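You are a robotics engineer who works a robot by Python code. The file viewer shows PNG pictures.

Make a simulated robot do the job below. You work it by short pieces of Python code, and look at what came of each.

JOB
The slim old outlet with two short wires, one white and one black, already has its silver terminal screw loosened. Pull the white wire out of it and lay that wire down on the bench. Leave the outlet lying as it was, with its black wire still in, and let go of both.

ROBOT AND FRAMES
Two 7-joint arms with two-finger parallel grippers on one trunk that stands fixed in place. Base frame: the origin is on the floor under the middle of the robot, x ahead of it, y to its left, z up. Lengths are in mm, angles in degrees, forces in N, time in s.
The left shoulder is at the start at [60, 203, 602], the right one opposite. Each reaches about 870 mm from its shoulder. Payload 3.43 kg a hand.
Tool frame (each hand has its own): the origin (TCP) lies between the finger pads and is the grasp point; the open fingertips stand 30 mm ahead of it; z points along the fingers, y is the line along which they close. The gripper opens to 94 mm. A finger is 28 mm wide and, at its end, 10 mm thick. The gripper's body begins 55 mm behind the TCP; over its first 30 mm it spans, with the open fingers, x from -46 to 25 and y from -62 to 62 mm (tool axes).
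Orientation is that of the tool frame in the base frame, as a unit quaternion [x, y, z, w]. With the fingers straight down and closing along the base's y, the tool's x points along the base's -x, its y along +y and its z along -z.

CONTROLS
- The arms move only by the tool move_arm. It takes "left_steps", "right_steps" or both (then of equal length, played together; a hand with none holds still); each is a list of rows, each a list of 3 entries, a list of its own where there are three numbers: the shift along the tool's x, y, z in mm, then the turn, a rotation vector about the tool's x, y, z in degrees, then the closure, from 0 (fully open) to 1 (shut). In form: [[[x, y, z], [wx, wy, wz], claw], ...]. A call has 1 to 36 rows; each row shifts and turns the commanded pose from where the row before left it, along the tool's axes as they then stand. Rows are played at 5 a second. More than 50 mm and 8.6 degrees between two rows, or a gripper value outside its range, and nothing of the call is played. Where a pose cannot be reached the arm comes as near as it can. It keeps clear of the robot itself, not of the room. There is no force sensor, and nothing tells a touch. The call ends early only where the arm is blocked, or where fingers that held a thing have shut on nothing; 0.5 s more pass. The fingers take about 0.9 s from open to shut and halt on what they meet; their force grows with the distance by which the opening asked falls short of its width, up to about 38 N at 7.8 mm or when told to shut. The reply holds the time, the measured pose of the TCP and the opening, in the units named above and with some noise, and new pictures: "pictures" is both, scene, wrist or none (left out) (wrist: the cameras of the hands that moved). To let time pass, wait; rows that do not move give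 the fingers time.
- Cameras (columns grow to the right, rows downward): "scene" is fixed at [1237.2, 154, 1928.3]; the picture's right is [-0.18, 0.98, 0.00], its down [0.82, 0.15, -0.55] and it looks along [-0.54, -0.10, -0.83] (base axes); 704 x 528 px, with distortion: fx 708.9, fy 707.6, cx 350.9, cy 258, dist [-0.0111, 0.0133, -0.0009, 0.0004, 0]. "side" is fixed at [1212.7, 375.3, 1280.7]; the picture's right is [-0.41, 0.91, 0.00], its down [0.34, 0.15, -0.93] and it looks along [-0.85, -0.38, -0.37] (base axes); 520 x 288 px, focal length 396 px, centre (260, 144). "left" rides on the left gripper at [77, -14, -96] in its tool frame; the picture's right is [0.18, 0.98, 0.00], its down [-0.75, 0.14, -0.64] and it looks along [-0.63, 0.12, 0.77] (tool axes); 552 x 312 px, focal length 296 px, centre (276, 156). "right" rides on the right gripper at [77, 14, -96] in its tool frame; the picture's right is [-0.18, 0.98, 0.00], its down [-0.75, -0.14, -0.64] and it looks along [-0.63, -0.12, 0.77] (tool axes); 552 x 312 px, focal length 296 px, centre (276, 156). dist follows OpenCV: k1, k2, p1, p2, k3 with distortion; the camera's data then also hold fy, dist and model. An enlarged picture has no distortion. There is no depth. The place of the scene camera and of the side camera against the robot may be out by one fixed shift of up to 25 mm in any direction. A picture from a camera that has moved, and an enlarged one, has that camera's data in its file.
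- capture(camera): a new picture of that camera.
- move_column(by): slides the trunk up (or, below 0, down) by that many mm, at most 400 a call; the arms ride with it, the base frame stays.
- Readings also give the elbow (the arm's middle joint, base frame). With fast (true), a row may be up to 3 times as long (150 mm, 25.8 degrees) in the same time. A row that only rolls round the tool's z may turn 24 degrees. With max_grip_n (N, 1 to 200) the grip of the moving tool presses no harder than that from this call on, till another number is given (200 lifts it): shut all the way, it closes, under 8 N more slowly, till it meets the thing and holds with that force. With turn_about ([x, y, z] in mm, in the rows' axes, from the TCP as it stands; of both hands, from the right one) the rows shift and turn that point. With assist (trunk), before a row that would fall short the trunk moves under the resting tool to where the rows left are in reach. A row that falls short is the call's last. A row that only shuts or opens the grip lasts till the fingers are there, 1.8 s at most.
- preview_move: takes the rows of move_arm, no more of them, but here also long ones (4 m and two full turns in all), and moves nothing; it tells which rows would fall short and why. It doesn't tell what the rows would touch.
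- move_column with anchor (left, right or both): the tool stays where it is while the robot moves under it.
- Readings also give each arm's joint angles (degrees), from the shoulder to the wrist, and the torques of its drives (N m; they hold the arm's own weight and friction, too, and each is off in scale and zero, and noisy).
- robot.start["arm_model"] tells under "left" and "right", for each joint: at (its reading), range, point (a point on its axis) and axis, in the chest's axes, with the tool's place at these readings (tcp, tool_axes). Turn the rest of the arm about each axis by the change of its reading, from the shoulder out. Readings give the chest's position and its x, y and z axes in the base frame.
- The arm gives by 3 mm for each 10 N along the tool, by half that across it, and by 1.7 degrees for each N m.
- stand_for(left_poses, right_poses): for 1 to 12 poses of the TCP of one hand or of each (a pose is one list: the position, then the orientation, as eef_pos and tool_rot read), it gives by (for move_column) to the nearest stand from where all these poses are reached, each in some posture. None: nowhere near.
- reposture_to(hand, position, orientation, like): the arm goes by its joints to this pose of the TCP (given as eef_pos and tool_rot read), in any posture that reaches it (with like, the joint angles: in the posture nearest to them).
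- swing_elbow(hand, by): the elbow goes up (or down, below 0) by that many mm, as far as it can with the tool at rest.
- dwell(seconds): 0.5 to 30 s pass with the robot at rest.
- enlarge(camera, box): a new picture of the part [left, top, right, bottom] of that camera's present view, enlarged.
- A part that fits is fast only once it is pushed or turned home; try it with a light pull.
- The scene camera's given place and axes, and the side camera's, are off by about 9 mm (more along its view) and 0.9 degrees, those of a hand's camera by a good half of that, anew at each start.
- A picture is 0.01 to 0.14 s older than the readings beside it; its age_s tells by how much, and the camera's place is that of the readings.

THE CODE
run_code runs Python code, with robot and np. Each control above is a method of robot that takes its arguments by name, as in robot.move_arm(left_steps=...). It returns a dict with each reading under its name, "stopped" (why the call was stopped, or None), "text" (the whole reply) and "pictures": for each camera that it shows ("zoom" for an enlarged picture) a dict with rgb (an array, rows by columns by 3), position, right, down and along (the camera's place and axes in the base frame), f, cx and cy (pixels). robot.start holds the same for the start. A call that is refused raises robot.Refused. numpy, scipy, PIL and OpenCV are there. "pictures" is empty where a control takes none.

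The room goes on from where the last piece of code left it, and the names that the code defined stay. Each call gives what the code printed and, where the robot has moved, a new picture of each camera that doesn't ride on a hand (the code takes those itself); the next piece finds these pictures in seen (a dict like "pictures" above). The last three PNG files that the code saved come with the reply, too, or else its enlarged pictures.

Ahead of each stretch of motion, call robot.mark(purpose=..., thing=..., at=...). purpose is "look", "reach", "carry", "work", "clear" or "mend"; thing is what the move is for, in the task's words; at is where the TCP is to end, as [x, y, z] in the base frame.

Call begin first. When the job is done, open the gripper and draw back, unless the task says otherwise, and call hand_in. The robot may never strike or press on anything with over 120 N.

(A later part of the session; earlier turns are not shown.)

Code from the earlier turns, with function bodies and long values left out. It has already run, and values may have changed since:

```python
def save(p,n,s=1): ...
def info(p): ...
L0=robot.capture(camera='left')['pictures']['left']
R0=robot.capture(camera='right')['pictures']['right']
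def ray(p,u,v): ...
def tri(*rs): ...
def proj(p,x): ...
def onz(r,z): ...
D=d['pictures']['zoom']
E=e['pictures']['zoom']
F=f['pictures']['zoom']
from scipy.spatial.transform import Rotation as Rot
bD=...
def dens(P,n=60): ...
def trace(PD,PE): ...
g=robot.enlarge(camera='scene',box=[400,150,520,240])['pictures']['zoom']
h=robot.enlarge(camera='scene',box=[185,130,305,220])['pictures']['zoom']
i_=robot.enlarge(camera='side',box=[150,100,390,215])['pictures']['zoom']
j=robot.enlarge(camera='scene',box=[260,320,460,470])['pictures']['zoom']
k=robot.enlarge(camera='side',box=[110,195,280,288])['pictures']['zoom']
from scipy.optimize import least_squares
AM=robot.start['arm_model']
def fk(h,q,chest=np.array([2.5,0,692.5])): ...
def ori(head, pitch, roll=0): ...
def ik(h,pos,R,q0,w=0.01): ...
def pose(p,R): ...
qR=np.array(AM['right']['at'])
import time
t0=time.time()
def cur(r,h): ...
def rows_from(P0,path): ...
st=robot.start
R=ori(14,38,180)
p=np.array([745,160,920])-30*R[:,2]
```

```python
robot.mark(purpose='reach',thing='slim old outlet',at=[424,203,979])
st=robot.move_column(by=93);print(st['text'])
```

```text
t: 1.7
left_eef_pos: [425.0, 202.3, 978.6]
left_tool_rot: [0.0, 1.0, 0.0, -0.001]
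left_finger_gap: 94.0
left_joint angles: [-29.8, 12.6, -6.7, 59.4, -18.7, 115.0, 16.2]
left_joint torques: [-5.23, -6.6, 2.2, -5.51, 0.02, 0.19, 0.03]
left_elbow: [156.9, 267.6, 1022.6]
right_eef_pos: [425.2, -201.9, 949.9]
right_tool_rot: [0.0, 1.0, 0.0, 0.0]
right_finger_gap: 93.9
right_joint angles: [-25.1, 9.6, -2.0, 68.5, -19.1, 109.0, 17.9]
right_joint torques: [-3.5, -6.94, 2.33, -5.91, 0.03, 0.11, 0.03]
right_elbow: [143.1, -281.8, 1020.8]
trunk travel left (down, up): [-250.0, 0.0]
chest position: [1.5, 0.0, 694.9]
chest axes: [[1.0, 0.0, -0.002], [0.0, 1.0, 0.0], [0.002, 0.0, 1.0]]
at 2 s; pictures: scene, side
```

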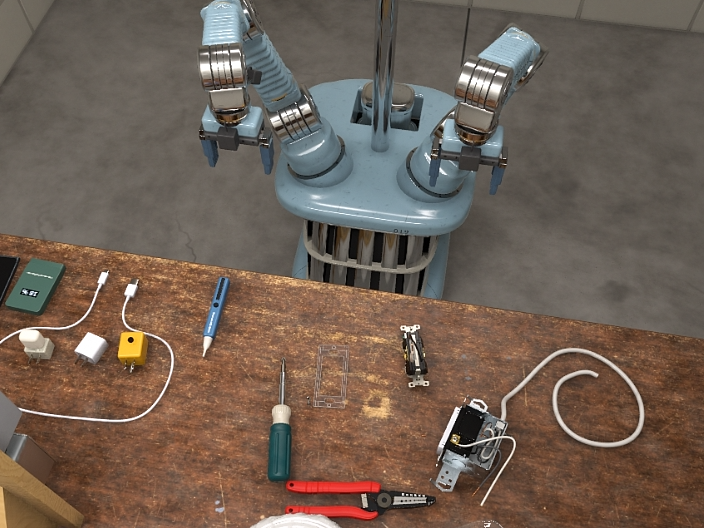

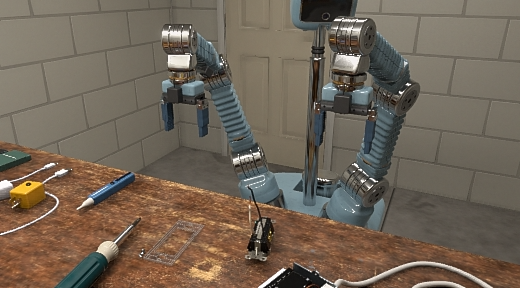

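```python
def tip(pt,R,d=30): return np.array(pt,float)-d*R[:,2]
def uv(c,hd,u,v,z):
    h=np.radians(hd);return np.array([c[0]+u*np.cos(h)-v*np.sin(h),c[1]+u*np.sin(h)+v*np.cos(h),z])
c0=(748,161)
RL=ori(14.5,38,180)
for c1,h1,hr in [((712,143),-14,62),((718,146),-25,60),((725,150),-30,56)]:
    RL1=ori(h1,38,180);RR=ori(hr,8,8)
    Lp=[(tip(uv(c0,14.5,-40,0,965),RL),RL,.36)]*2+[(tip(uv(c0,14.5,-8,0,917),RL),RL,.64)]+[(tip(uv(c1,h1,-8,0,918),RL1),RL1,.64)]*5
    w=uv(c1,h1,27,-11,950)
    R1=ori(25,50,-90);R2=ori(15,55,-90)
    Rp=[(np.array([560,-140,980]),R1,.5)]+[(tip(w+[0,0,15],RR,150),RR,.8)]*3+[(tip(w,RR,25),RR,.85),(tip(w+[0,0,22],RR,25),RR,1),(tip(w+[0,0,30],RR,90),RR,1),(tip((690,-40,917),R2),R2,1)]
    print(robot.preview_move(left_steps=rows_from(cur(st,'left'),Lp),right_steps=rows_from(cur(st,'right'),Rp))['text'])
    q=qR.copy()
    for p,R,_ in Rp:
        q,e=ik('right',p,R,q);print(q.round(),round(e,1))
```

```text
right hand would fall short: row 8 (row 8: the arm is stretched; short by 56.0 mm and 48.0 degrees; another posture of the arm reaches the last pose; with assist the robot looks for a place from which the rows are in reach)
[-28.  12.  -7.  70. -12.  66.  82.] 0.0
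[ -8.  31.  11.  63.  51.  46. 110.] 0.0
[ -8.  31.  11.  63.  51.  46. 110.] 0.0
[ -8.  31.  11.  63.  51.  46. 110.] 0.0
[-19.  52.   6.  37.  46.  44. 120.] 0.0
[-21.  55.   3.  27.  43.  49. 126.] 0.0
[-16.  41.   6.  48.  47.  46. 118.] 0.0
[-33.  49. -26.  22.   0.  82.  89.] 0.0
right hand would fall short: row 8 (row 8: the arm is stretched; short by 45.0 mm and 40.0 degrees; another posture of the arm reaches the last pose; with assist the robot looks for a place from which the rows are in reach)
[-28.  12.  -7.  70. -12.  66.  82.] 0.0
[ -9.  30.  10.  65.  52.  43. 110.] 0.0
[ -9.  30.  10.  65.  52.  43. 110.] 0.0
[ -9.  30.  10.  65.  52.  43. 110.] 0.0
[-20.  51.   5.  40.  46.  41. 119.] 0.0
[-22.  53.   2.  31.  44.  46. 126.] 0.0
[-16.  39.   5.  51.  48.  43. 118.] 0.0
[-33.  49. -27.  22.   1.  82.  89.] 0.0
right hand would fall short: row 8 (row 8: the arm is stretched; short by 39.0 mm and 33.0 degrees; another posture of the arm reaches the last pose; with assist the robot looks for a place from which the rows are in reach)
[-28.  12.  -7.  70. -12.  66.  82.] 0.0
[-11.  27.   9.  70.  53.  36. 109.] 0.0
[-11.  27.   9.  70.  53.  36. 109.] 0.0
[-11.  27.   9.  70.  53.  36. 109.] 0.0
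[-21.  49.   3.  43.  47.  36. 120.] 0.0
[-23.  51.  -0.  36.  44.  40. 126.] 0.0
[-19.  37.   4.  55.  48.  37. 118.] 0.0
[-34.  49. -28.  22.   2.  82.  89.] 0.0
at 2 s; pictures: scene, side
```

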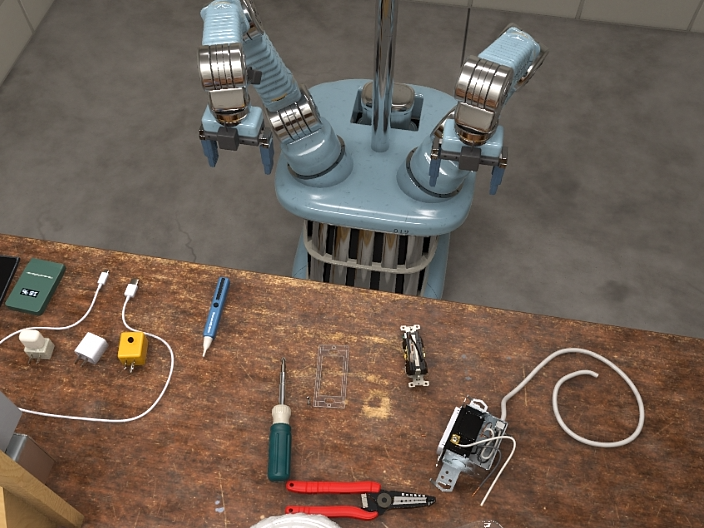

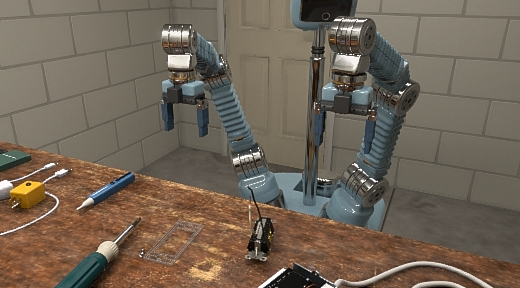

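```python
from scipy.interpolate import CubicSpline,PchipInterpolator
from scipy.spatial.transform import RotationSpline
def mkpath(start,wps,n,ease=True):
    P=[start]+wps
    d=[0]+[max(np.linalg.norm(P[i+1][0]-P[i][0])/30,np.degrees(Rot.from_matrix(P[i][1].T@P[i+1][1]).magnitude())/7,1e-3) for i in range(len(P)-1)]
    s=np.cumsum(d);s/=s[-1]
    w=np.ones(n)
    if ease and n>=6: w[0]=w[-1]=.4;w[1]=w[-2]=.8
    elif ease and n>=3: w[0]=w[-1]=.6
    t=np.clip(np.cumsum(w)/w.sum(),0,1)
    pos=PchipInterpolator(s,np.array([p[0] for p in P]))(t)
    Rs=RotationSpline(s,Rot.from_matrix([p[1] for p in P]))(t).as_matrix()
    cl=np.interp(t,s,[p[2] for p in P])
    return list(zip(pos,Rs,cl))
def chk(rows): return max(np.linalg.norm(r[0]) for r in rows),max(np.linalg.norm(r[1]) for r in rows)
RR=ori(60,8,8);w=uv((718,146),-25,27,-11,950)
Lpath=mkpath(cur(st,'left')+(0,),[(tip(uv(c0,14.5,-50,0,965),RL),RL,.3)],25)
Rpath=mkpath(cur(st,'right')+(0,),[(tip(w+[0,0,8],RR,150),RR,.7)],25)
lr=rows_from(cur(st,'left'),Lpath);rr=rows_from(cur(st,'right'),Rpath);print(chk(lr),chk(rr))
q=qR.copy()
for (p,R,_),(pl,Rl,_) in list(zip(Rpath,Lpath))[::3]:
    q,e=ik('right',p,R,q);print(q.round(),round(e,1),(p+30*R[:,2]).round(),(p+R@[77,14,-96]).round(),'|',(pl+30*Rl[:,2]).round(),(pl+Rl@[77,-14,-96]).round())
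print(robot.preview_move(left_steps=lr,right_steps=rr)['text'])
```

```text
(np.float64(11.05739047061712), np.float64(2.305897757665636)) (np.float64(13.296548378964962), np.float64(6.041030400021534))
[-25.  11.  -2.  66. -17. 110.  19.] 0.0 [ 429. -198.  920.] [ 354. -185. 1048.] | [430. 201. 949.] [ 351.  187. 1074.]
[-21.  20.  -3.  54.  -5. 115.  31.] 0.0 [ 455. -169.  925.] [ 397. -164. 1061.] | [463. 195. 949.] [ 372.  176. 1065.]
[ -7.  27.  16.  45.   0. 115.  51.] 3.7 [ 484. -137.  931.] [ 443. -147. 1073.] | [499. 188. 951.] [ 395.  164. 1055.]
[ -6.  33.  17.  36.  10. 114.  67.] 0.0 [ 515. -106.  938.] [ 487. -134. 1081.] | [534. 181. 952.] [ 420.  153. 1043.]
[ -3.  35.  18.  38.  19. 103.  81.] 0.0 [547. -76. 945.] [ 529. -125. 1084.] | [570. 174. 954.] [ 447.  141. 1031.]
[-1. 33. 18. 45. 28. 89. 91.] 0.0 [581. -47. 954.] [ 566. -117. 1084.] | [605. 167. 957.] [ 475.  129. 1018.]
[-1. 31. 18. 55. 35. 72. 99.] 0.0 [616. -20. 962.] [ 598. -109. 1079.] | [640. 160. 960.] [ 505.  118. 1005.]
[ -2.  30.  18.  63.  43.  54. 105.] 0.0 [652.   5. 970.] [ 625.  -99. 1072.] | [674. 153. 963.] [537. 106. 992.]
[ -4.  30.  18.  67.  48.  40. 110.] 0.0 [678.  22. 975.] [ 642.  -90. 1066.] | [700. 148. 965.] [561.  98. 982.]
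right hand would fall short: row 6 (row 6: joint 6 at its end (1 is at the shoulder); short by 15.0 mm and 6.0 degrees; another posture of the arm reaches the last pose; with assist the robot looks for a place from which the rows are in reach)
at 2 s; pictures: scene, side
```

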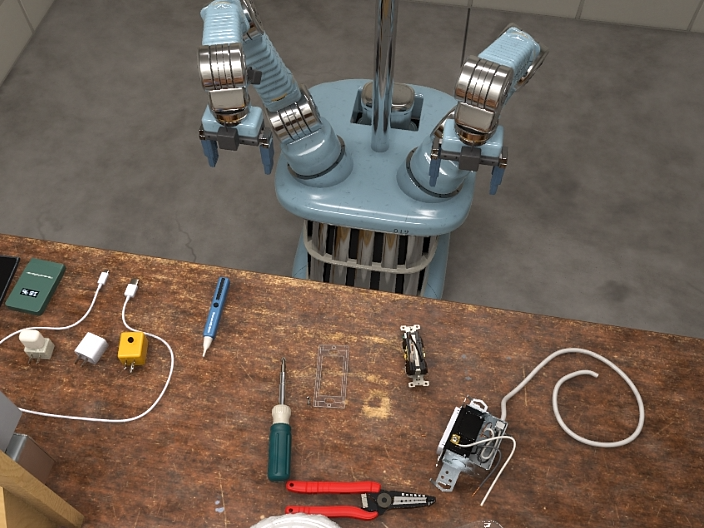

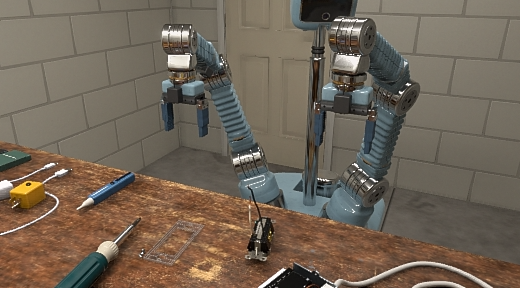

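```python
Rpath=mkpath(cur(st,'right')+(0,),[(np.array([555,-130,975]),ori(32,50,-88),.35),(tip(w+[0,0,8],RR,150),RR,.7)],25)
rr=rows_from(cur(st,'right'),Rpath);print(chk(rr))
q=qR.copy()
for (p,R,_) in Rpath[::3]:
    q,e=ik('right',p,R,q);print(q.round(),round(e,1),(p+30*R[:,2]).round())
print(robot.preview_move(left_steps=lr,right_steps=rr)['text'])
```

```text
(np.float64(15.940432589943736), np.float64(7.601470638019248))
[-25.  10.  -2.  67. -18. 108.  20.] 0.0 [ 432. -199.  921.]
[-24.  12.  -4.  64. -12.  98.  35.] 0.0 [ 476. -176.  931.]
[-25.  10.  -5.  67. -10.  83.  53.] 0.0 [ 521. -153.  942.]
[-26.  11.  -6.  70.  -9.  69.  71.] 0.0 [ 560. -128.  950.]
[-26.  14.  -7.  69.  -2.  62.  85.] 0.0 [ 592. -101.  954.]
[-22.  19.  -5.  64.  11.  60.  94.] 0.0 [619. -70. 958.]
[-17.  24.  -2.  61.  27.  58. 101.] 0.0 [643. -36. 963.]
[-12.  28.   3.  63.  43.  51. 106.] 0.0 [664.  -3. 970.]
[-10.  29.   7.  67.  55.  43. 107.] 0.0 [678.  22. 975.]
every row is in reach
at 2 s; pictures: scene, side
```

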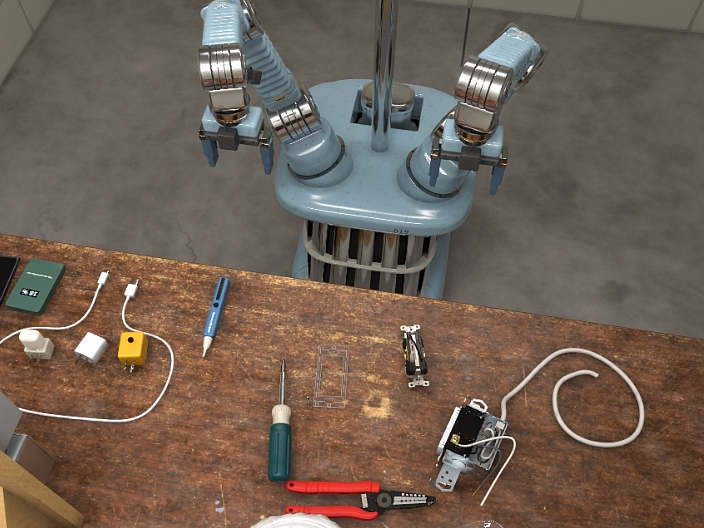

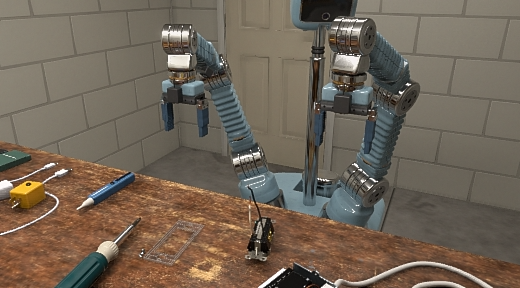

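```python
robot.mark(purpose='reach',thing='slim old outlet and its white wire',at=[float(v) for v in Lpath[-1][0]])
st=robot.move_arm(left_steps=lr,right_steps=rr);print(st['text'])
cmdL=Lpath[-1];cmdR=Rpath[-1];print(cmdL[0],cmdR[0])
st1=st
L1=robot.capture(camera='left')['pictures']['left'];save(L1,'l',2)
R1p=robot.capture(camera='right')['pictures']['right'];save(R1p,'r',2)
```

```text
t: 8.0
left_eef_pos: [675.8, 143.0, 984.8]
left_tool_rot: [-0.113, 0.892, 0.053, 0.434]
left_finger_gap: 66.8
left_joint angles: [-33.7, 30.8, -12.4, 51.3, -42.4, 62.7, 37.6]
left_joint torques: [-6.45, -12.08, 1.47, -6.88, -0.4, -0.6, 0.04]
left_elbow: [236.5, 194.2, 989.9]
right_eef_pos: [662.6, -6.2, 979.7]
right_tool_rot: [0.677, 0.332, 0.544, -0.368]
right_finger_gap: 27.9
right_joint angles: [-10.2, 28.7, 7.1, 67.1, 55.5, 43.3, 106.8]
right_joint torques: [-5.59, -14.76, 3.1, -6.71, 0.8, -0.19, 0.05]
right_elbow: [253.6, -263.4, 975.6]
left joints allow a turn about the tool's z of: [210.0, -140.0]
right joints allow a turn about the tool's z of: [70.0, -340.0]
trunk travel left (down, up): [-250.0, 0.0]
chest position: [2.0, -0.1, 694.9]
chest axes: [[1.0, 0.0, -0.0028], [0.0, 1.0, 0.0002], [0.0028, -0.0002, 1.0]]
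[676.71 142.56 983.47] [663.55  -4.02 978.88]
at 8 s; pictures: scene, side, l.png, r.png
```

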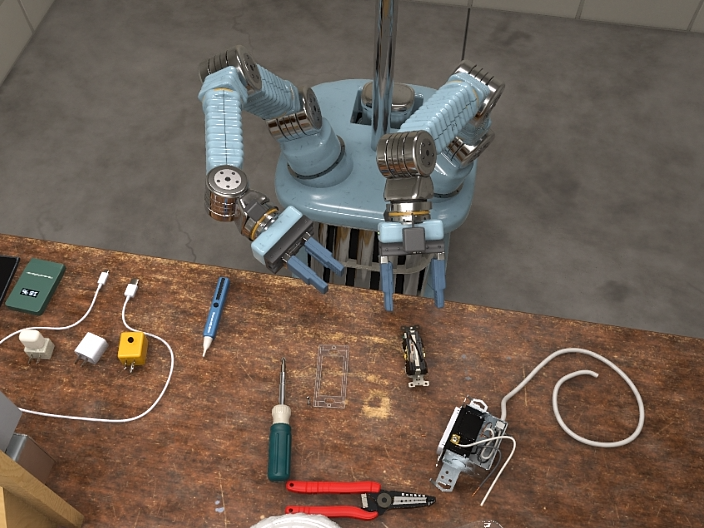

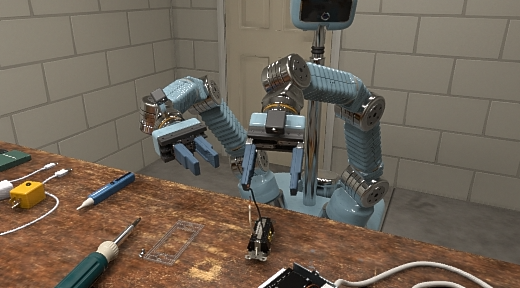

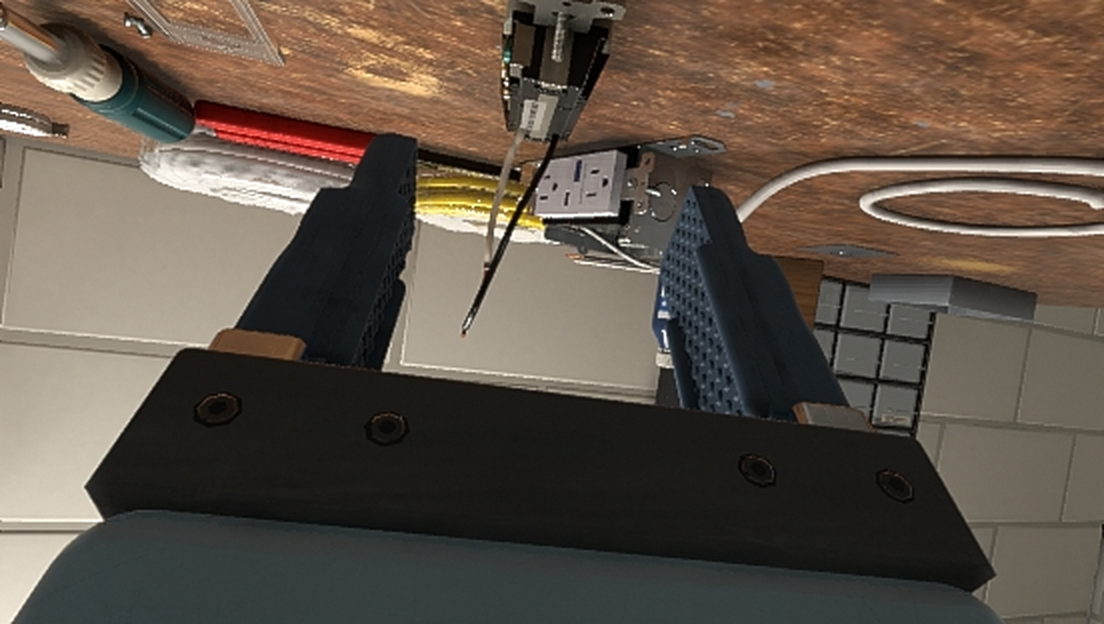

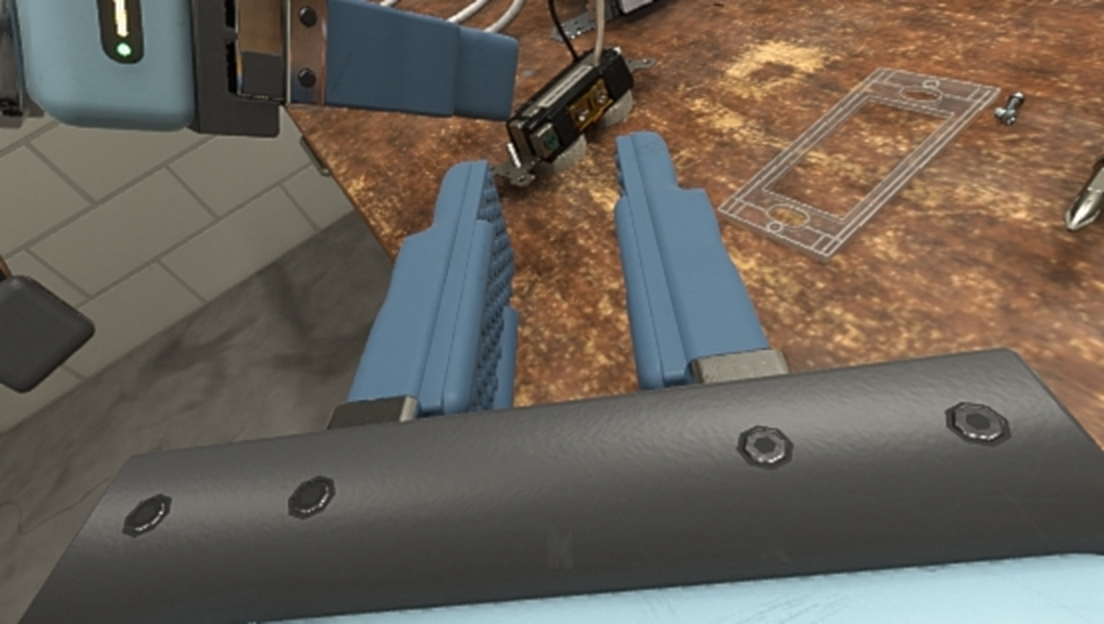

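```python
def zoom(cam,box,n,s=2):
    z=robot.enlarge(camera=cam,box=box)['pictures']['zoom'];save(z,n,s);z['s']=s;z['cam']=cam;return z
ZL=zoom('left',[170,0,390,124],'zl',2.5)
ZR=zoom('right',[200,5,360,95],'zr',2.5)
ZS=zoom('scene',[305,260,475,395],'zs',2)
```

```text
at 8 s; pictures: zl.png, zr.png, zs.png
```

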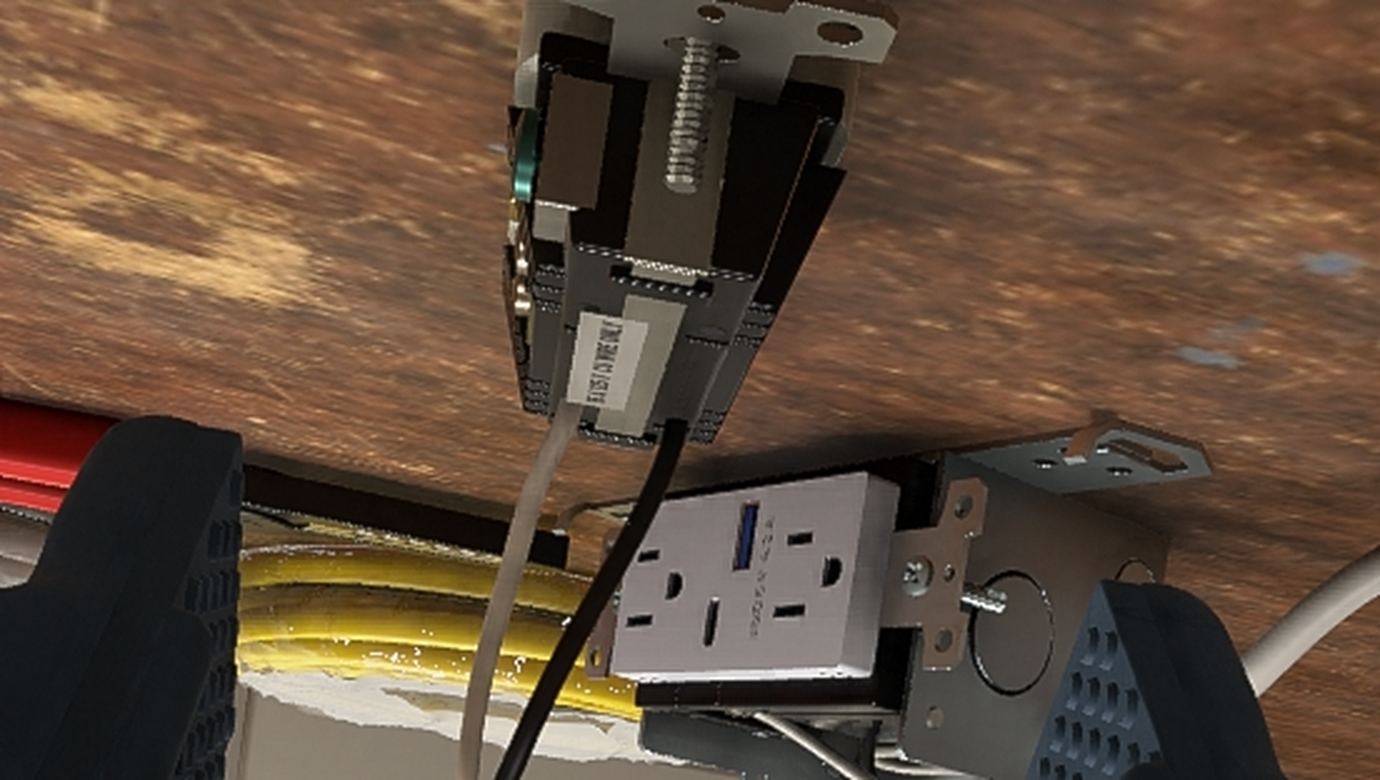

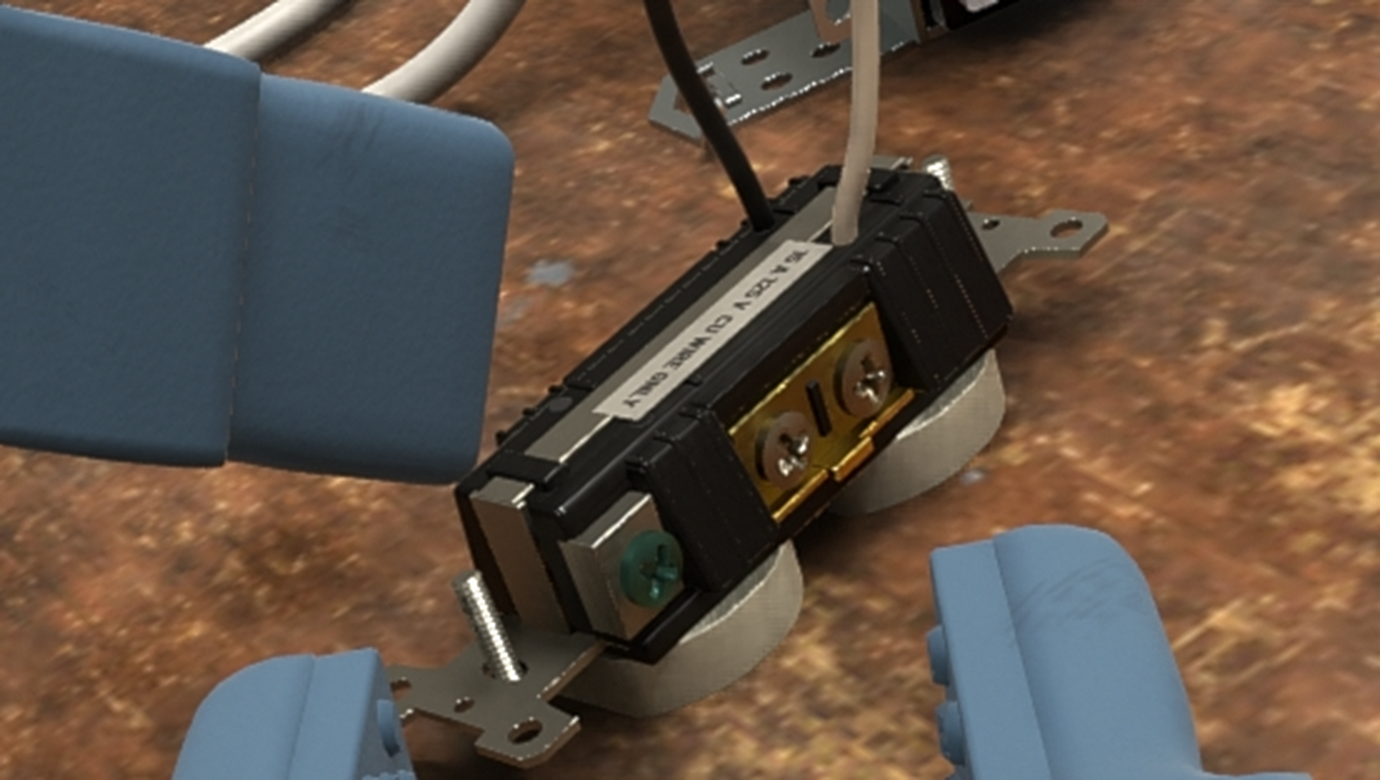

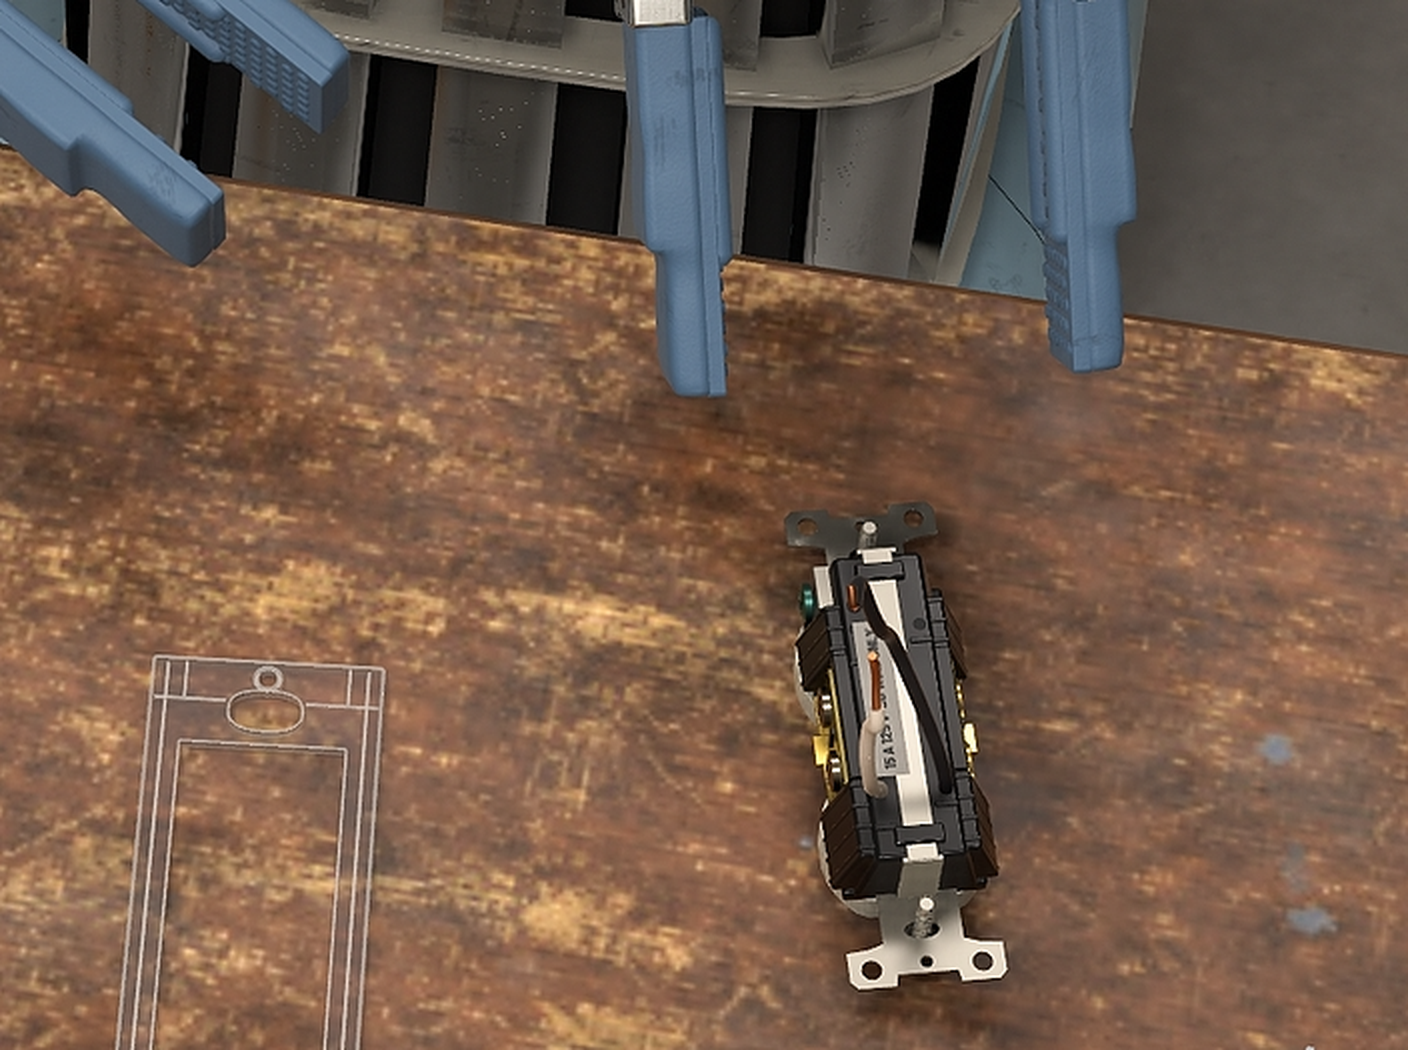

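```python
ZD=zoom('side',[160,150,340,268],'zd',2.5)
ZL2=zoom('left',[170,55,370,175],'zl2',2.5)
ZD2=zoom('side',[180,140,310,205],'zd2',2.5)
```

```text
at 8 s; pictures: zd.png, zl2.png, zd2.png
```

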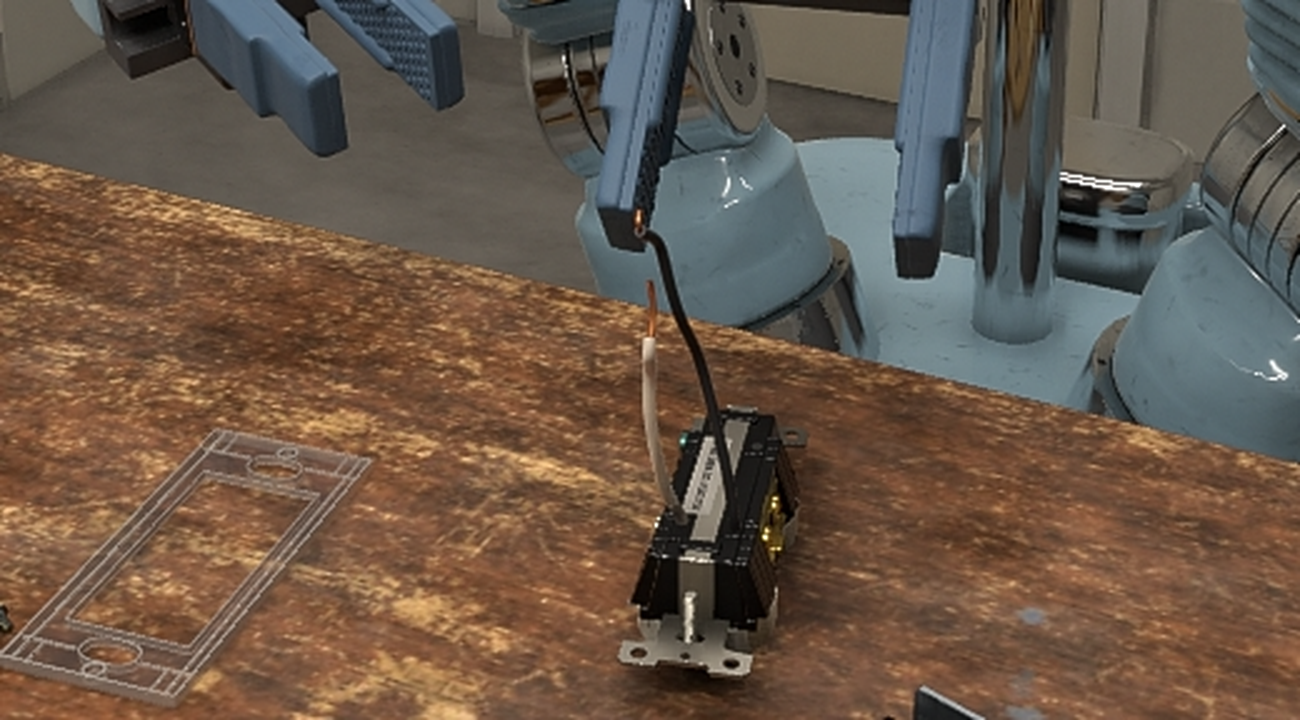

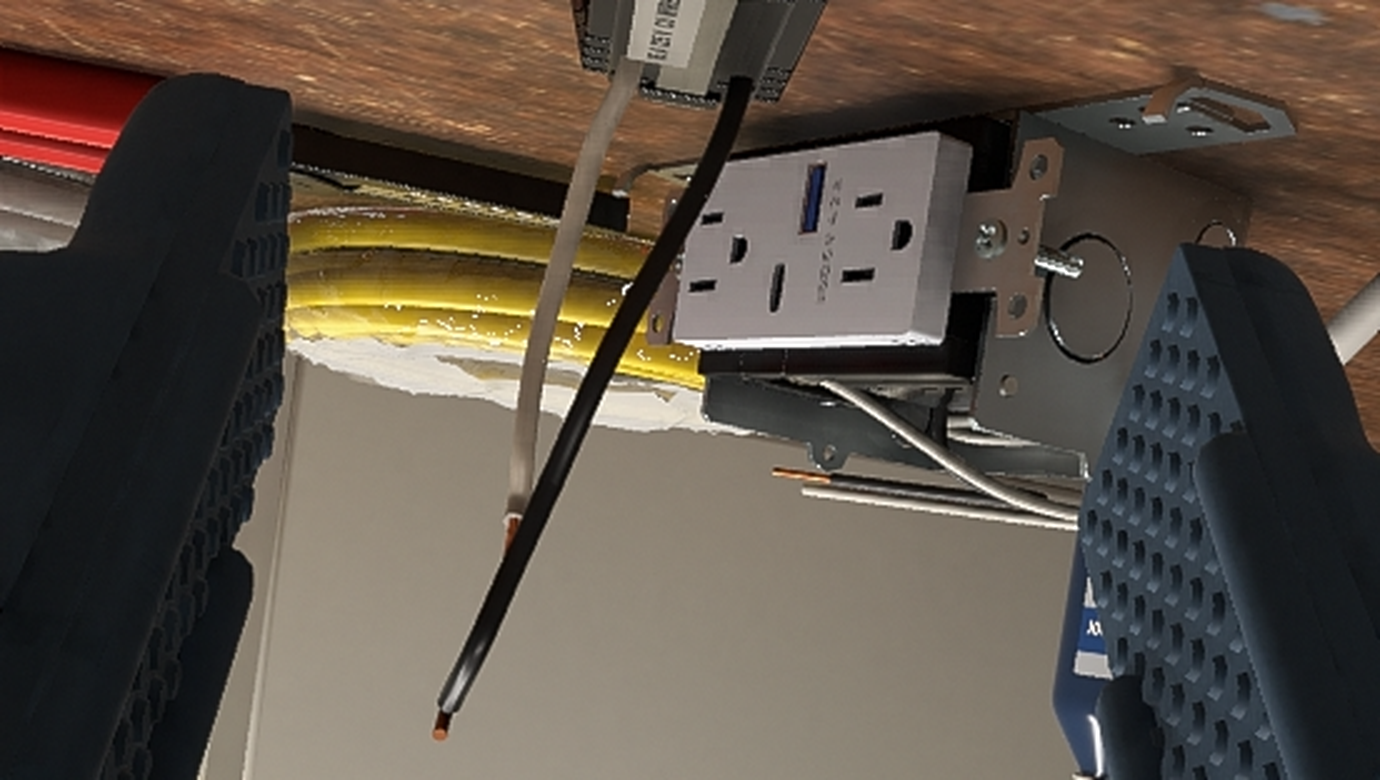

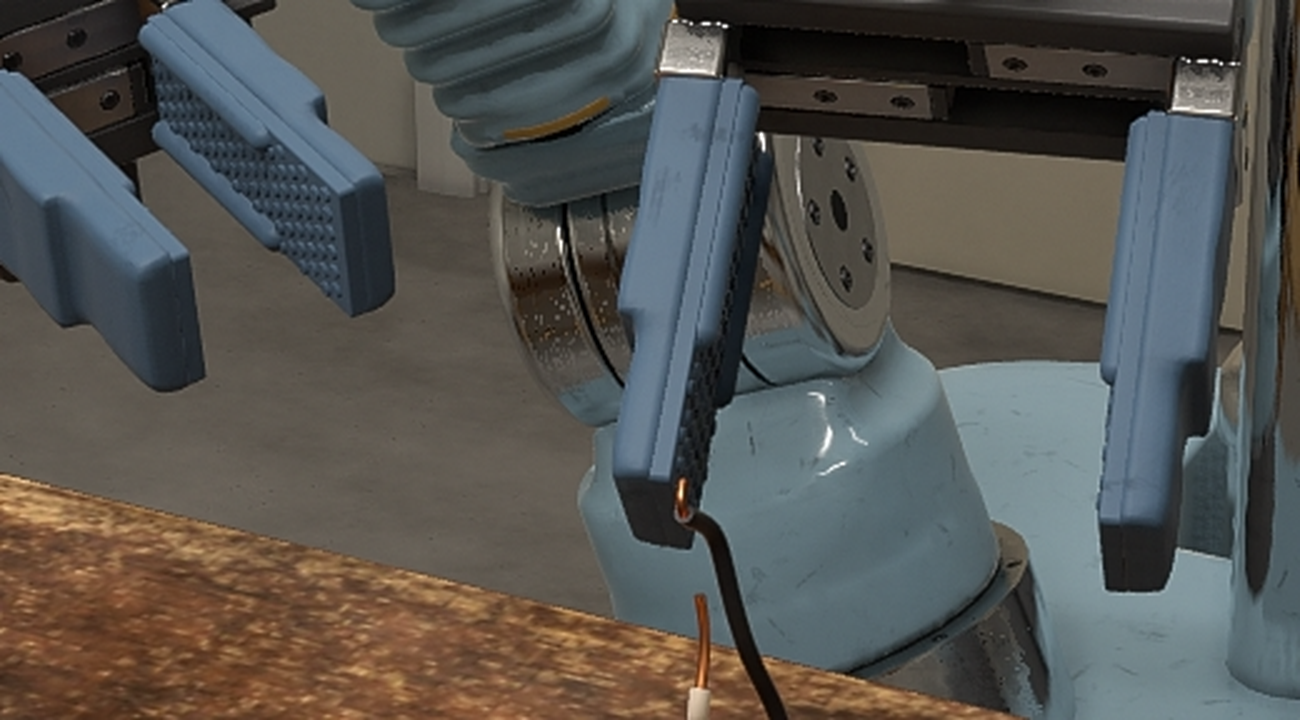

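```python
for p_,s_,c_ in [(D,2,'scene'),(E,2,'side'),(F,2,'side'),(j,1.5,'scene'),(k,2,'side'),(L1,2,'left'),(R1p,2,'right'),(L0,2,'left'),(R0,2,'right'),(g,1.5,'scene'),(h,1.5,'scene'),(i_,2.5,'side')]: p_['s']=s_;p_['cam']=c_
s0=robot.start
KN=[(st1,'left',-1,-1,[(ZS,726,394),(ZD2,671,481)]),(st1,'left',1,-1,[(ZD2,692,548),(ZL,241,433)]),
(st1,'left',-1,1,[(ZS,1071,369),(ZD2,1098,522)]),(st1,'left',1,1,[(ZS,1050,361),(ZD2,1106,590),(ZL,1100,581)]),
(st1,'right',1,-1,[(ZS,321,83),(ZD2,340,195),(ZR,376,649)]),(st1,'right',-1,-1,[(ZS,320,132),(ZD2,353,316)]),
(st1,'right',1,1,[(ZS,223,190),(ZD2,188,254),(ZR,931,549)]),(st1,'right',-1,1,[(ZS,224,240),(ZD2,204,376)]),
(s0,'left',1,-1,[(L0,359,129)]),(s0,'left',1,1,[(L0,741,194)]),(s0,'right',1,-1,[(R0,353,185)]),(s0,'right',1,1,[(R0,768,111)]),
(s0,'left',-1,-1,[(g,270,597),(i_,904,505)]),(s0,'left',-1,1,[(g,717,660),(i_,1137,553)]),(s0,'right',-1,-1,[(h,332,597),(i_,113,393)]),(s0,'right',-1,1,[(h,747,656),(i_,278,430)])]
UN={'earBR':[(ZS,913,517),(D,693,88),(F,678,38),(ZL,840,33)],'earBL':[(ZS,806,526),(D,439,108),(ZR,526,731)],'holeB':[(ZL,711,12),(ZR,463,704)],
'screwB':[(D,590,110),(ZL,680,186),(ZR,466,579)],'earFL':[(ZS,871,970),(F,376,467),(ZR,1067,228)],'earFR':[(ZS,983,961),(F,560,488)],'holeF':[(ZS,926,961),(F,469,473),(ZR,989,223)],
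'screwF':[(D,727,1018),(F,480,354),(ZR,936,161)],'wbase':[(D,617,745),(F,463,210),(ZR,844,238),(ZL,571,402)],'bbase':[(D,773,740),(F,566,222),(ZR,763,225),(ZL,676,422)],
'dimple':[(D,709,343),(F,609,62),(ZR,561,403),(ZL,712,333)],'blue1':[(ZS,1275,748),(ZD,1031,616),(ZL,1330,264),(ZR,549,272)],'blue2':[(ZS,1311,920),(ZL,1210,357)],'blue3':[(ZS,804,843),(ZR,972,476),(ZL,497,148)],
'btip':[(D,546,255),(E,380,55),(ZL2,440,735)],'bins':[(D,552,297),(E,381,98),(ZL2,446,708)],'wins':[(D,606,552),(E,400,306),(ZL2,514,519)],'wtip':[(D,597,420),(E,400,192)],
'p1':[(ZS,154,656),(k,419,163),(R1p,829,254)],'p2':[(ZS,385,669),(k,577,192),(R1p,720,208)],'p3':[(j,284,452),(k,205,391),(R1p,1000,88)],'p4':[(j,447,460),(k,381,431),(R1p,880,68),(L1,283,64)]}
cams=['scene','side','left','right']
def corr(p,X):
    x=X[6*cams.index(p['cam']):][:6];M=np.c_[p['right'],p['down'],p['along']]
    M2=M@Rot.from_rotvec(x[3:],degrees=True).as_matrix();s=p['s']
    return dict(position=p['position']+M@x[:3],right=M2[:,0],down=M2[:,1],along=M2[:,2],f=p['f']*s,cx=p['cx']*s,cy=p['cy']*s)
def err(p,X,P,u,v):
    c=corr(p,X);return (proj(c,P)-[u,v])*((P-c['position'])@c['along'])/c['f']
def res(X,show=False):
    r=[X[:24]/np.array([15,15,15,1,1,1]*2+[4,4,4,.5,.5,.5]*2),(X[24:27]-[11,.5,0])/[2,.7,.7]]
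    for s_,hn,sx,sy,ob in KN:
        p,R=cur(s_,hn);P=p+R@[sx*X[24],sy*(s_[hn+'_finger_gap']/2+X[25]),30+X[26]]
        es=[err(o[0],X,P,*o[1:]) for o in ob];r+=[e/(.3 if o[0]['cam']==hn else .8) for e,o in zip(es,ob)]
        if show: print(hn,sx,sy,np.ravel(es).round(1))
    for n,(nm,ob) in enumerate(UN.items()):
        P=X[27+3*n:30+3*n];es=[err(o[0],X,P,*o[1:]) for o in ob];r+=[e/.4 for e in es]
        if show: print(nm,P.round(1),np.ravel(es).round(1))
    return np.concatenate(r)
def solve():
    X0=np.r_[np.zeros(24),11,.5,0]
    X0=np.r_[X0,np.concatenate([tri(*[ray(corr(o[0],X0),*o[1:]) for o in ob])[0] for ob in UN.values()])]
    return least_squares(res,X0,loss='soft_l1').x
X=solve();res(X,True);print(X[:24].reshape(4,6),X[24:27])
PT={nm:X[27+3*n:30+3*n] for n,nm in enumerate(UN)}
```

```text
left -1 -1 [-0.   0.3 -0.4 -0. ]
left 1 -1 [-0.3  0.2 -0.3 -0.1]
left -1 1 [ 0.4  0.8 -0.  -0.1]
left 1 1 [ 0.  -1.5 -0.3 -0.  -0.1 -0.3]
right 1 -1 [-0.2  0.6 -0.5 -0.1  0.5  1.9]
right -1 -1 [-0.2  0.4 -0.5  0.2]
right 1 1 [-0.2  0.2 -0.1 -0.1  0.3  1.9]
right -1 1 [-0.1 -0.5  0.   0.2]
left 1 -1 [0.2 0.2]
left 1 1 [2.4 0.3]
right 1 -1 [-2.2 -0.8]
right 1 1 [-3.4 -0.8]
left -1 -1 [-0.4  0.   0.5  0.2]
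left -1 1 [ 0.  -0.1 -0.4  0.1]
right -1 -1 [ 0.2 -0.2  0.3  0.4]
right -1 1 [ 0.3 -0.3 -0.1 -0.2]
earBR [700.4 158.1 911.1] [ 0.   0.2  0.1 -0.  -0.  -0.2 -0.1 -0.1]
earBL [706.1 136.7 911.2] [ 0.2 -0.  -0.1 -0.1  0.1  0. ]
holeB [703.9 147.8 911.3] [0.  0.1 0.  0.1]
screwB [710.6 149.4 923.1] [-0.1  0.   0.1 -0.1 -0.  -0.1]
earFL [801.  161.9 910.5] [-0.1 -0.2  0.1  0.2  0.1 -0.1]
earFR [795.8 183.5 911.1] [-0.  0.  0. -0.]
holeF [797.3 172.4 910.6] [ 0.  -0.2  0.1  0.1  0.2 -0. ]
screwF [790.9 170.7 922.6] [-0.2 -0.1  0.   0.2 -0.2 -0.1]
wbase [770.5 158.9 927. ] [-0.1 -0.   0.1 -0.1  0.1 -0.1  0.1 -0.1]
bbase [767.7 171.5 927.1] [ 0.  -0.2  0.1  0.   0.2 -0.1  0.1 -0.1]
dimple [732.9 162.  927.3] [ 0.   0.   0.2 -0.2  0.1 -0.1 -0.1 -0.1]
blue1 [735.1 237.1 900.5] [  0.    0.6  -0.   -0.1  -0.3   0.4 -23.7  20.1]
blue2 [770.7 247.3 900. ] [-0.  0.  0.  0.]
blue3 [771.2 145.7 900. ] [ 0.2 -0.3  0.3 -0.2 -0.  -0.2]
btip [ 769.8  147.4 1007.9] [ 0.1 -0.1  0.1  0.4 -0.2  0.2]
bins [ 771.7  148.3 1004.4] [ 0.   0.1 -0.1 -0.5  0.1 -0.3]
wins [780.8 155.3 981.8] [-0.  -0.2 -0.   0.4 -0.1  0.2]
wtip [776.4 153.1 994.7] [ 0. -0. -0.  0.]
p1 [755.3   9.2 903.5] [ 0.   0.4  0.3 -0.4  0.1  0.1]
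p2 [749.8  56.  903.6] [-0.1  0.1 -0.2  0.  -0.5 -0. ]
p3 [857.9  21.  902.6] [ 0.1  0.1 -0.  -0.1  0.   0.1]
p4 [852.1  67.4 902.4] [-0.2  0.  -0.1 -0.  -0.2  0.1  0.1  0.1]
[[-11.97  18.16   5.84   0.33   0.39   0.33]
 [ -6.84  12.98   2.66   0.17  -0.14  -0.49]
 [  1.89   3.45  -5.04  -0.21  -0.4    0.25]
 [ -0.84   4.99   3.47  -0.04  -0.04   0.25]] [13.37  0.88  0.74]
at 8 s; pictures: none, as the robot has not moved
```

```python
r_=robot.capture(camera='left');print(r_.keys());print(r_['text'])
def campose(cam,n=12):
    ps=[robot.capture(camera=cam)['pictures'][cam] for _ in range(n)]
    P=np.array([p['position'] for p in ps]);M=Rot.from_matrix([np.c_[p['right'],p['down'],p['along']] for p in ps])
    print(cam,P.std(0),(M*M.mean().inv()).as_rotvec(degrees=True).std(0))
    return P.mean(0),M.mean().as_matrix()
for hn,cm in (('left',cmdL),('right',cmdR)):
    P,M=campose(hn);p,R=cur(st1,hn);print(R.T@(P-p),cm[1].T@(P-cm[0]));print((R.T@M).round(4).tolist())
print(ZL['position'],ZL2['position'],L1['position'],ZR['position'],R1p['position'])
```

```text
dict_keys(['stopped', 'text', 'taken', 'pictures'])
taken
left [0. 0. 0.] [0. 0. 0.]
[ 76.72 -14.16 -98.29] [ 75.9  -13.16 -99.96]
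[[0.185, -0.7541, -0.6302], [0.9827, 0.1418, 0.1189], [-0.0003, -0.6413, 0.7673]]
right [0. 0. 0.] [0. 0. 0.]
[ 77.83  12.75 -94.74] [ 78.22  13.2  -97.27]
[[-0.1846, -0.7532, -0.6314], [0.9828, -0.1415, -0.1185], [-0.0001, -0.6424, 0.7664]]
[558.5  98.4 985.2] [558.5  98.4 985.2] [558.5  98.4 985.2] [ 641.4  -90.3 1067.3] [ 641.4  -90.3 1067.3]
at 8 s; pictures: none, as the robot has not moved
```

```python
MT={'left':(np.array([77,-14.4,-96.]),Rot.from_matrix([[0.1846,-0.7537,-0.6308],[0.9828,0.1416,0.1186],[0,-0.6418,0.7669]]).as_matrix()),
    'right':(np.array([77,14.4,-96.]),Rot.from_matrix([[-0.1846,-0.7537,-0.6308],[0.9828,-0.1416,-0.1186],[0,-0.6418,0.7669]]).as_matrix())}
def fuse(s_,hn,pics):
    p,R=cur(s_,hn);c=pics[0];M=np.c_[c['right'],c['down'],c['along']]
    if not s_.get('fused'+hn):
        R2=M@MT[hn][1].T;R=Rot.from_matrix([R,R2]).mean().as_matrix();p=(p+c['position']-R@MT[hn][0])/2
        s_[hn+'_eef_pos']=p;s_[hn+'_tool_rot']=Rot.from_matrix(R).as_quat();s_['fused'+hn]=True
    M=R@MT[hn][1]
    for c in pics: c.update(position=p+R@MT[hn][0],right=M[:,0],down=M[:,1],along=M[:,2])
s0=dict(robot.start);KN=[(s0 if x[0] is robot.start else x[0],)+x[1:] for x in KN]
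fuse(s0,'left',[L0]);fuse(s0,'right',[R0]);fuse(st1,'left',[L1,ZL,ZL2]);fuse(st1,'right',[R1p,ZR])
UN['blue1']=UN['blue1'][:3];UN['blue2'].append((ZR,549,272))
X=solve();res(X,True);print(X[:24].reshape(4,6),X[24:27])
PT={nm:X[27+3*n:30+3*n] for n,nm in enumerate(UN)}
c0=np.mean([PT[n] for n in ('earBR','earBL','earFL','earFR')],0);dv=PT['earFL']+PT['earFR']-PT['earBL']-PT['earBR'];h0=np.degrees(np.arctan2(dv[1],dv[0]));print(c0,h0)
def touv(P,c=None,hd=None):
    c=c0 if c is None else c;hd=h0 if hd is None else hd
    return Rot.from_euler('z',-hd,degrees=True).apply(np.array(P)-[c[0],c[1],900])
for n in PT: print(n,touv(PT[n]).round(1))
print(st1['left_eef_pos'],st1['right_eef_pos'])
```

```text
left -1 -1 [-0.1 -0.  -0.5 -0.5]
left 1 -1 [-0.3 -0.2 -0.   0.1]
left -1 1 [ 0.4  0.4 -0.  -0.6]
left 1 1 [ 0.  -2.  -0.2 -0.5 -0.   0. ]
right 1 -1 [ 0.1  0.9 -0.3 -0.   0.2  0.1]
right -1 -1 [ 0.2  0.8 -0.1  0.6]
right 1 1 [ 0.2  0.5  0.2 -0.1  0.   0.2]
right -1 1 [ 0.4 -0.2  0.4  0.6]
left 1 -1 [-0.1 -0.1]
left 1 1 [0.1 0. ]
right 1 -1 [-0.2 -0.1]
right 1 1 [-0.1 -0.1]
left -1 -1 [-0.3  0.2  0.5  0.5]
left -1 1 [ 0.2  0.1 -0.3  0.3]
right -1 -1 [-0.  -0.3  0.1  0.1]
right -1 1 [ 0.2 -0.4 -0.3 -0.5]
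earBR [699.8 157.9 911.5] [ 0.   0.1  0.1 -0.  -0.1 -0.1  0.  -0.1]
earBL [705.5 136.6 911.6] [ 0.1  0.  -0.1 -0.   0.   0. ]
holeB [703.5 147.5 911.7] [0.  0.1 0.  0.1]
screwB [710.1 149.2 923.5] [-0.2  0.1  0.1 -0.1 -0.1 -0.1]
earFL [800.3 161.9 911.5] [-0.1 -0.1  0.   0.1  0.  -0.1]
earFR [794.9 183.3 911.9] [ 0. -0. -0.  0.]
holeF [796.6 172.3 911.6] [ 0.  -0.1  0.1  0.   0.1 -0. ]
screwF [790.1 170.6 923.5] [-0.1 -0.  -0.1  0.2 -0.2 -0.1]
wbase [769.7 158.8 927.7] [-0.1  0.   0.1 -0.   0.  -0.1  0.1 -0.1]
bbase [767.  171.4 927.8] [ 0.  -0.2  0.   0.1  0.1 -0.1  0.  -0. ]
dimple [732.3 161.9 927.8] [-0.   0.   0.1 -0.1  0.  -0.1 -0.  -0.1]
blue1 [733.6 236.6 900.6] [ 0.   0.1  0.1 -0.1 -0.1 -0.1]
blue2 [769.9 247.  900.7] [ 0.2 -0.  -0.2  0.2  0.   0.3]
blue3 [770.5 145.6 900.7] [ 0.2 -0.2  0.3 -0.1 -0.  -0.1]
btip [ 768.8  147.5 1008.4] [ 0.  -0.1  0.   0.3 -0.1  0.2]
bins [ 770.7  148.4 1005. ] [-0.   0.1 -0.1 -0.6  0.2 -0.3]
wins [779.8 155.3 982.4] [-0.  -0.2 -0.   0.4 -0.   0.2]
wtip [775.4 153.2 995.2] [ 0. -0. -0.  0.]
p1 [754.3   9.4 904. ] [-0.   0.3  0.4 -0.2  0.2  0.1]
p2 [749.   56.2 904.2] [-0.2  0.  -0.2  0.1 -0.6 -0.1]
p3 [856.7  21.3 903.6] [ 0.   0.   0.  -0.1  0.   0. ]
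p4 [851.   67.6 903.5] [-0.2  0.  -0.1  0.  -0.2  0.   0.1  0. ]
[[-8.01 14.57  9.89  0.17  0.22  0.4 ]
 [-5.31 11.25  5.55  0.04 -0.23 -0.36]
 [ 1.6   4.4  -6.66 -0.32 -0.22  0.11]
 [-2.49  6.22  5.17  0.37  0.08  0.05]] [13.54  0.77  0.72]
[750.12 159.91 911.63] 14.944087137178487
earBR [-49.2  11.   11.5]
earBL [-49.1 -11.   11.6]
holeB [-48.3   0.   11.7]
screwB [-41.5   0.   23.5]
earFL [ 49.  -11.   11.5]
earFR [49.3 11.  11.9]
holeF [48.1  0.  11.6]
screwF [41.4  0.  23.5]
wbase [18.7 -6.1 27.7]
bbase [19.2  6.7 27.8]
dimple [-16.8   6.5  27.8]
blue1 [ 3.8 78.4  0.6]
blue2 [41.5 79.1  0.7]
blue3 [ 16.  -19.1   0.7]
btip [ 14.8 -16.8 108.4]
bins [ 17.  -16.4 105. ]
wins [ 27.5 -12.1  82.4]
wtip [ 22.7 -13.   95.2]
p1 [ -34.8 -146.5    4. ]
p2 [-27.9 -99.9   4.2]
p3 [  67.2 -161.4    3.6]
p4 [  73.7 -115.2    3.5]
[674.97 142.93 985.59] [662.27  -5.23 980.12]
at 8 s; pictures: none, as the robot has not moved
```

```python
def cray(p,u,v): return ray(corr(p,X),u,v)
def trace2(pa,PA,pb,PB):
    dd=dens(np.array(PB,float),30);rb=[cray(pb,*p) for p in dd];out=[]
    for q in PA:
        r2=cray(pa,*q);c=[]
        for r1 in rb:
            n=np.cross(r1[1],r2[1]);c.append((r1[0]-r2[0])@n/np.linalg.norm(n))
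        x,e=tri(rb[np.argmin(np.abs(c))],r2);out.append(touv(x));print(touv(x).round(1),e)
    return np.array(out)
wL=[(630,62),(612,110),(585,180),(562,260),(540,350),(525,430),(519,490),(514,519)]
bL=[(742,80),(722,140),(690,205),(650,275),(610,355),(570,440),(535,520),(505,585),(480,645),(446,708)]
W1=trace2(ZR,[(844,238),(850,200),(860,150),(865,100),(866,50),(865,0)],ZL2,wL);print()
K1=trace2(ZR,[(763,225),(745,185),(715,135),(690,90),(670,45),(657,0)],ZL2,bL);print()
K2=trace2(ZL2,bL,D,bD[:9]*2);print()
for a_,b_ in [((722,590),(412,390)),((778,535),(430,503)),((928,392),(472,810)),((1010,320),(495,980)),((655,568),(422,292)),((838,478),(454,617))]:
    x,e=tri(cray(ZR,*a_),cray(D,*b_));print(touv(x).round(1),e)
```

```text
[18.3 -6.4 28. ] [0.2, 0.2]
[20.1 -7.1 31.4] [0.0, 0.0]
[22.4 -8.2 36. ] [0.0, 0.0]
[24.  -9.4 40.8] [0.0, 0.0]
[ 25.2 -10.2  45.8] [0.1, 0.1]
[ 26.2 -10.9  50.7] [0.1, 0.1]

[19.2  6.9 27.8] [0.0, 0.0]
[17.4  5.8 33.7] [0.0, 0.0]
[13.3  3.4 42.1] [0.0, 0.0]
[ 9.6  0.8 49.4] [0.0, 0.0]
[ 6.8 -1.5 55.8] [0.0, 0.0]
[ 5.5 -3.3 61.2] [0.0, 0.0]

[19.7  6.8 27.6] [0.1, 0.1]
[22.7  5.8 34.2] [0.1, 0.1]
[12.9  2.7 44.4] [0.0, 0.0]
[ 6.5 -0.9 54. ] [0.0, 0.0]
[ 5.2 -4.  63.5] [0.0, 0.0]
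[ 6.1 -7.  73.3] [0.0, 0.0]
[ 8.7 -9.5 82.5] [0.0, 0.0]
[  8.2 -11.8  90.1] [0.0, 0.0]
[  8.4 -13.5  97.1] [0.0, 0.0]
[ 12.  -15.6 105. ] [0.8, 0.8]

[-22.6 -16.7  11.9] [0.1, 0.1]
[-12.3 -16.3  11.6] [0.1, 0.1]
[ 15.6 -16.2  11.4] [0.4, 0.4]
[ 30.8 -16.3  11.1] [0.2, 0.2]
[-28.5 -15.2  18.6] [0.2, 0.2]
[ -1.5 -15.9  11.6] [0.2, 0.2]
at 8 s; pictures: none, as the robot has not moved
```

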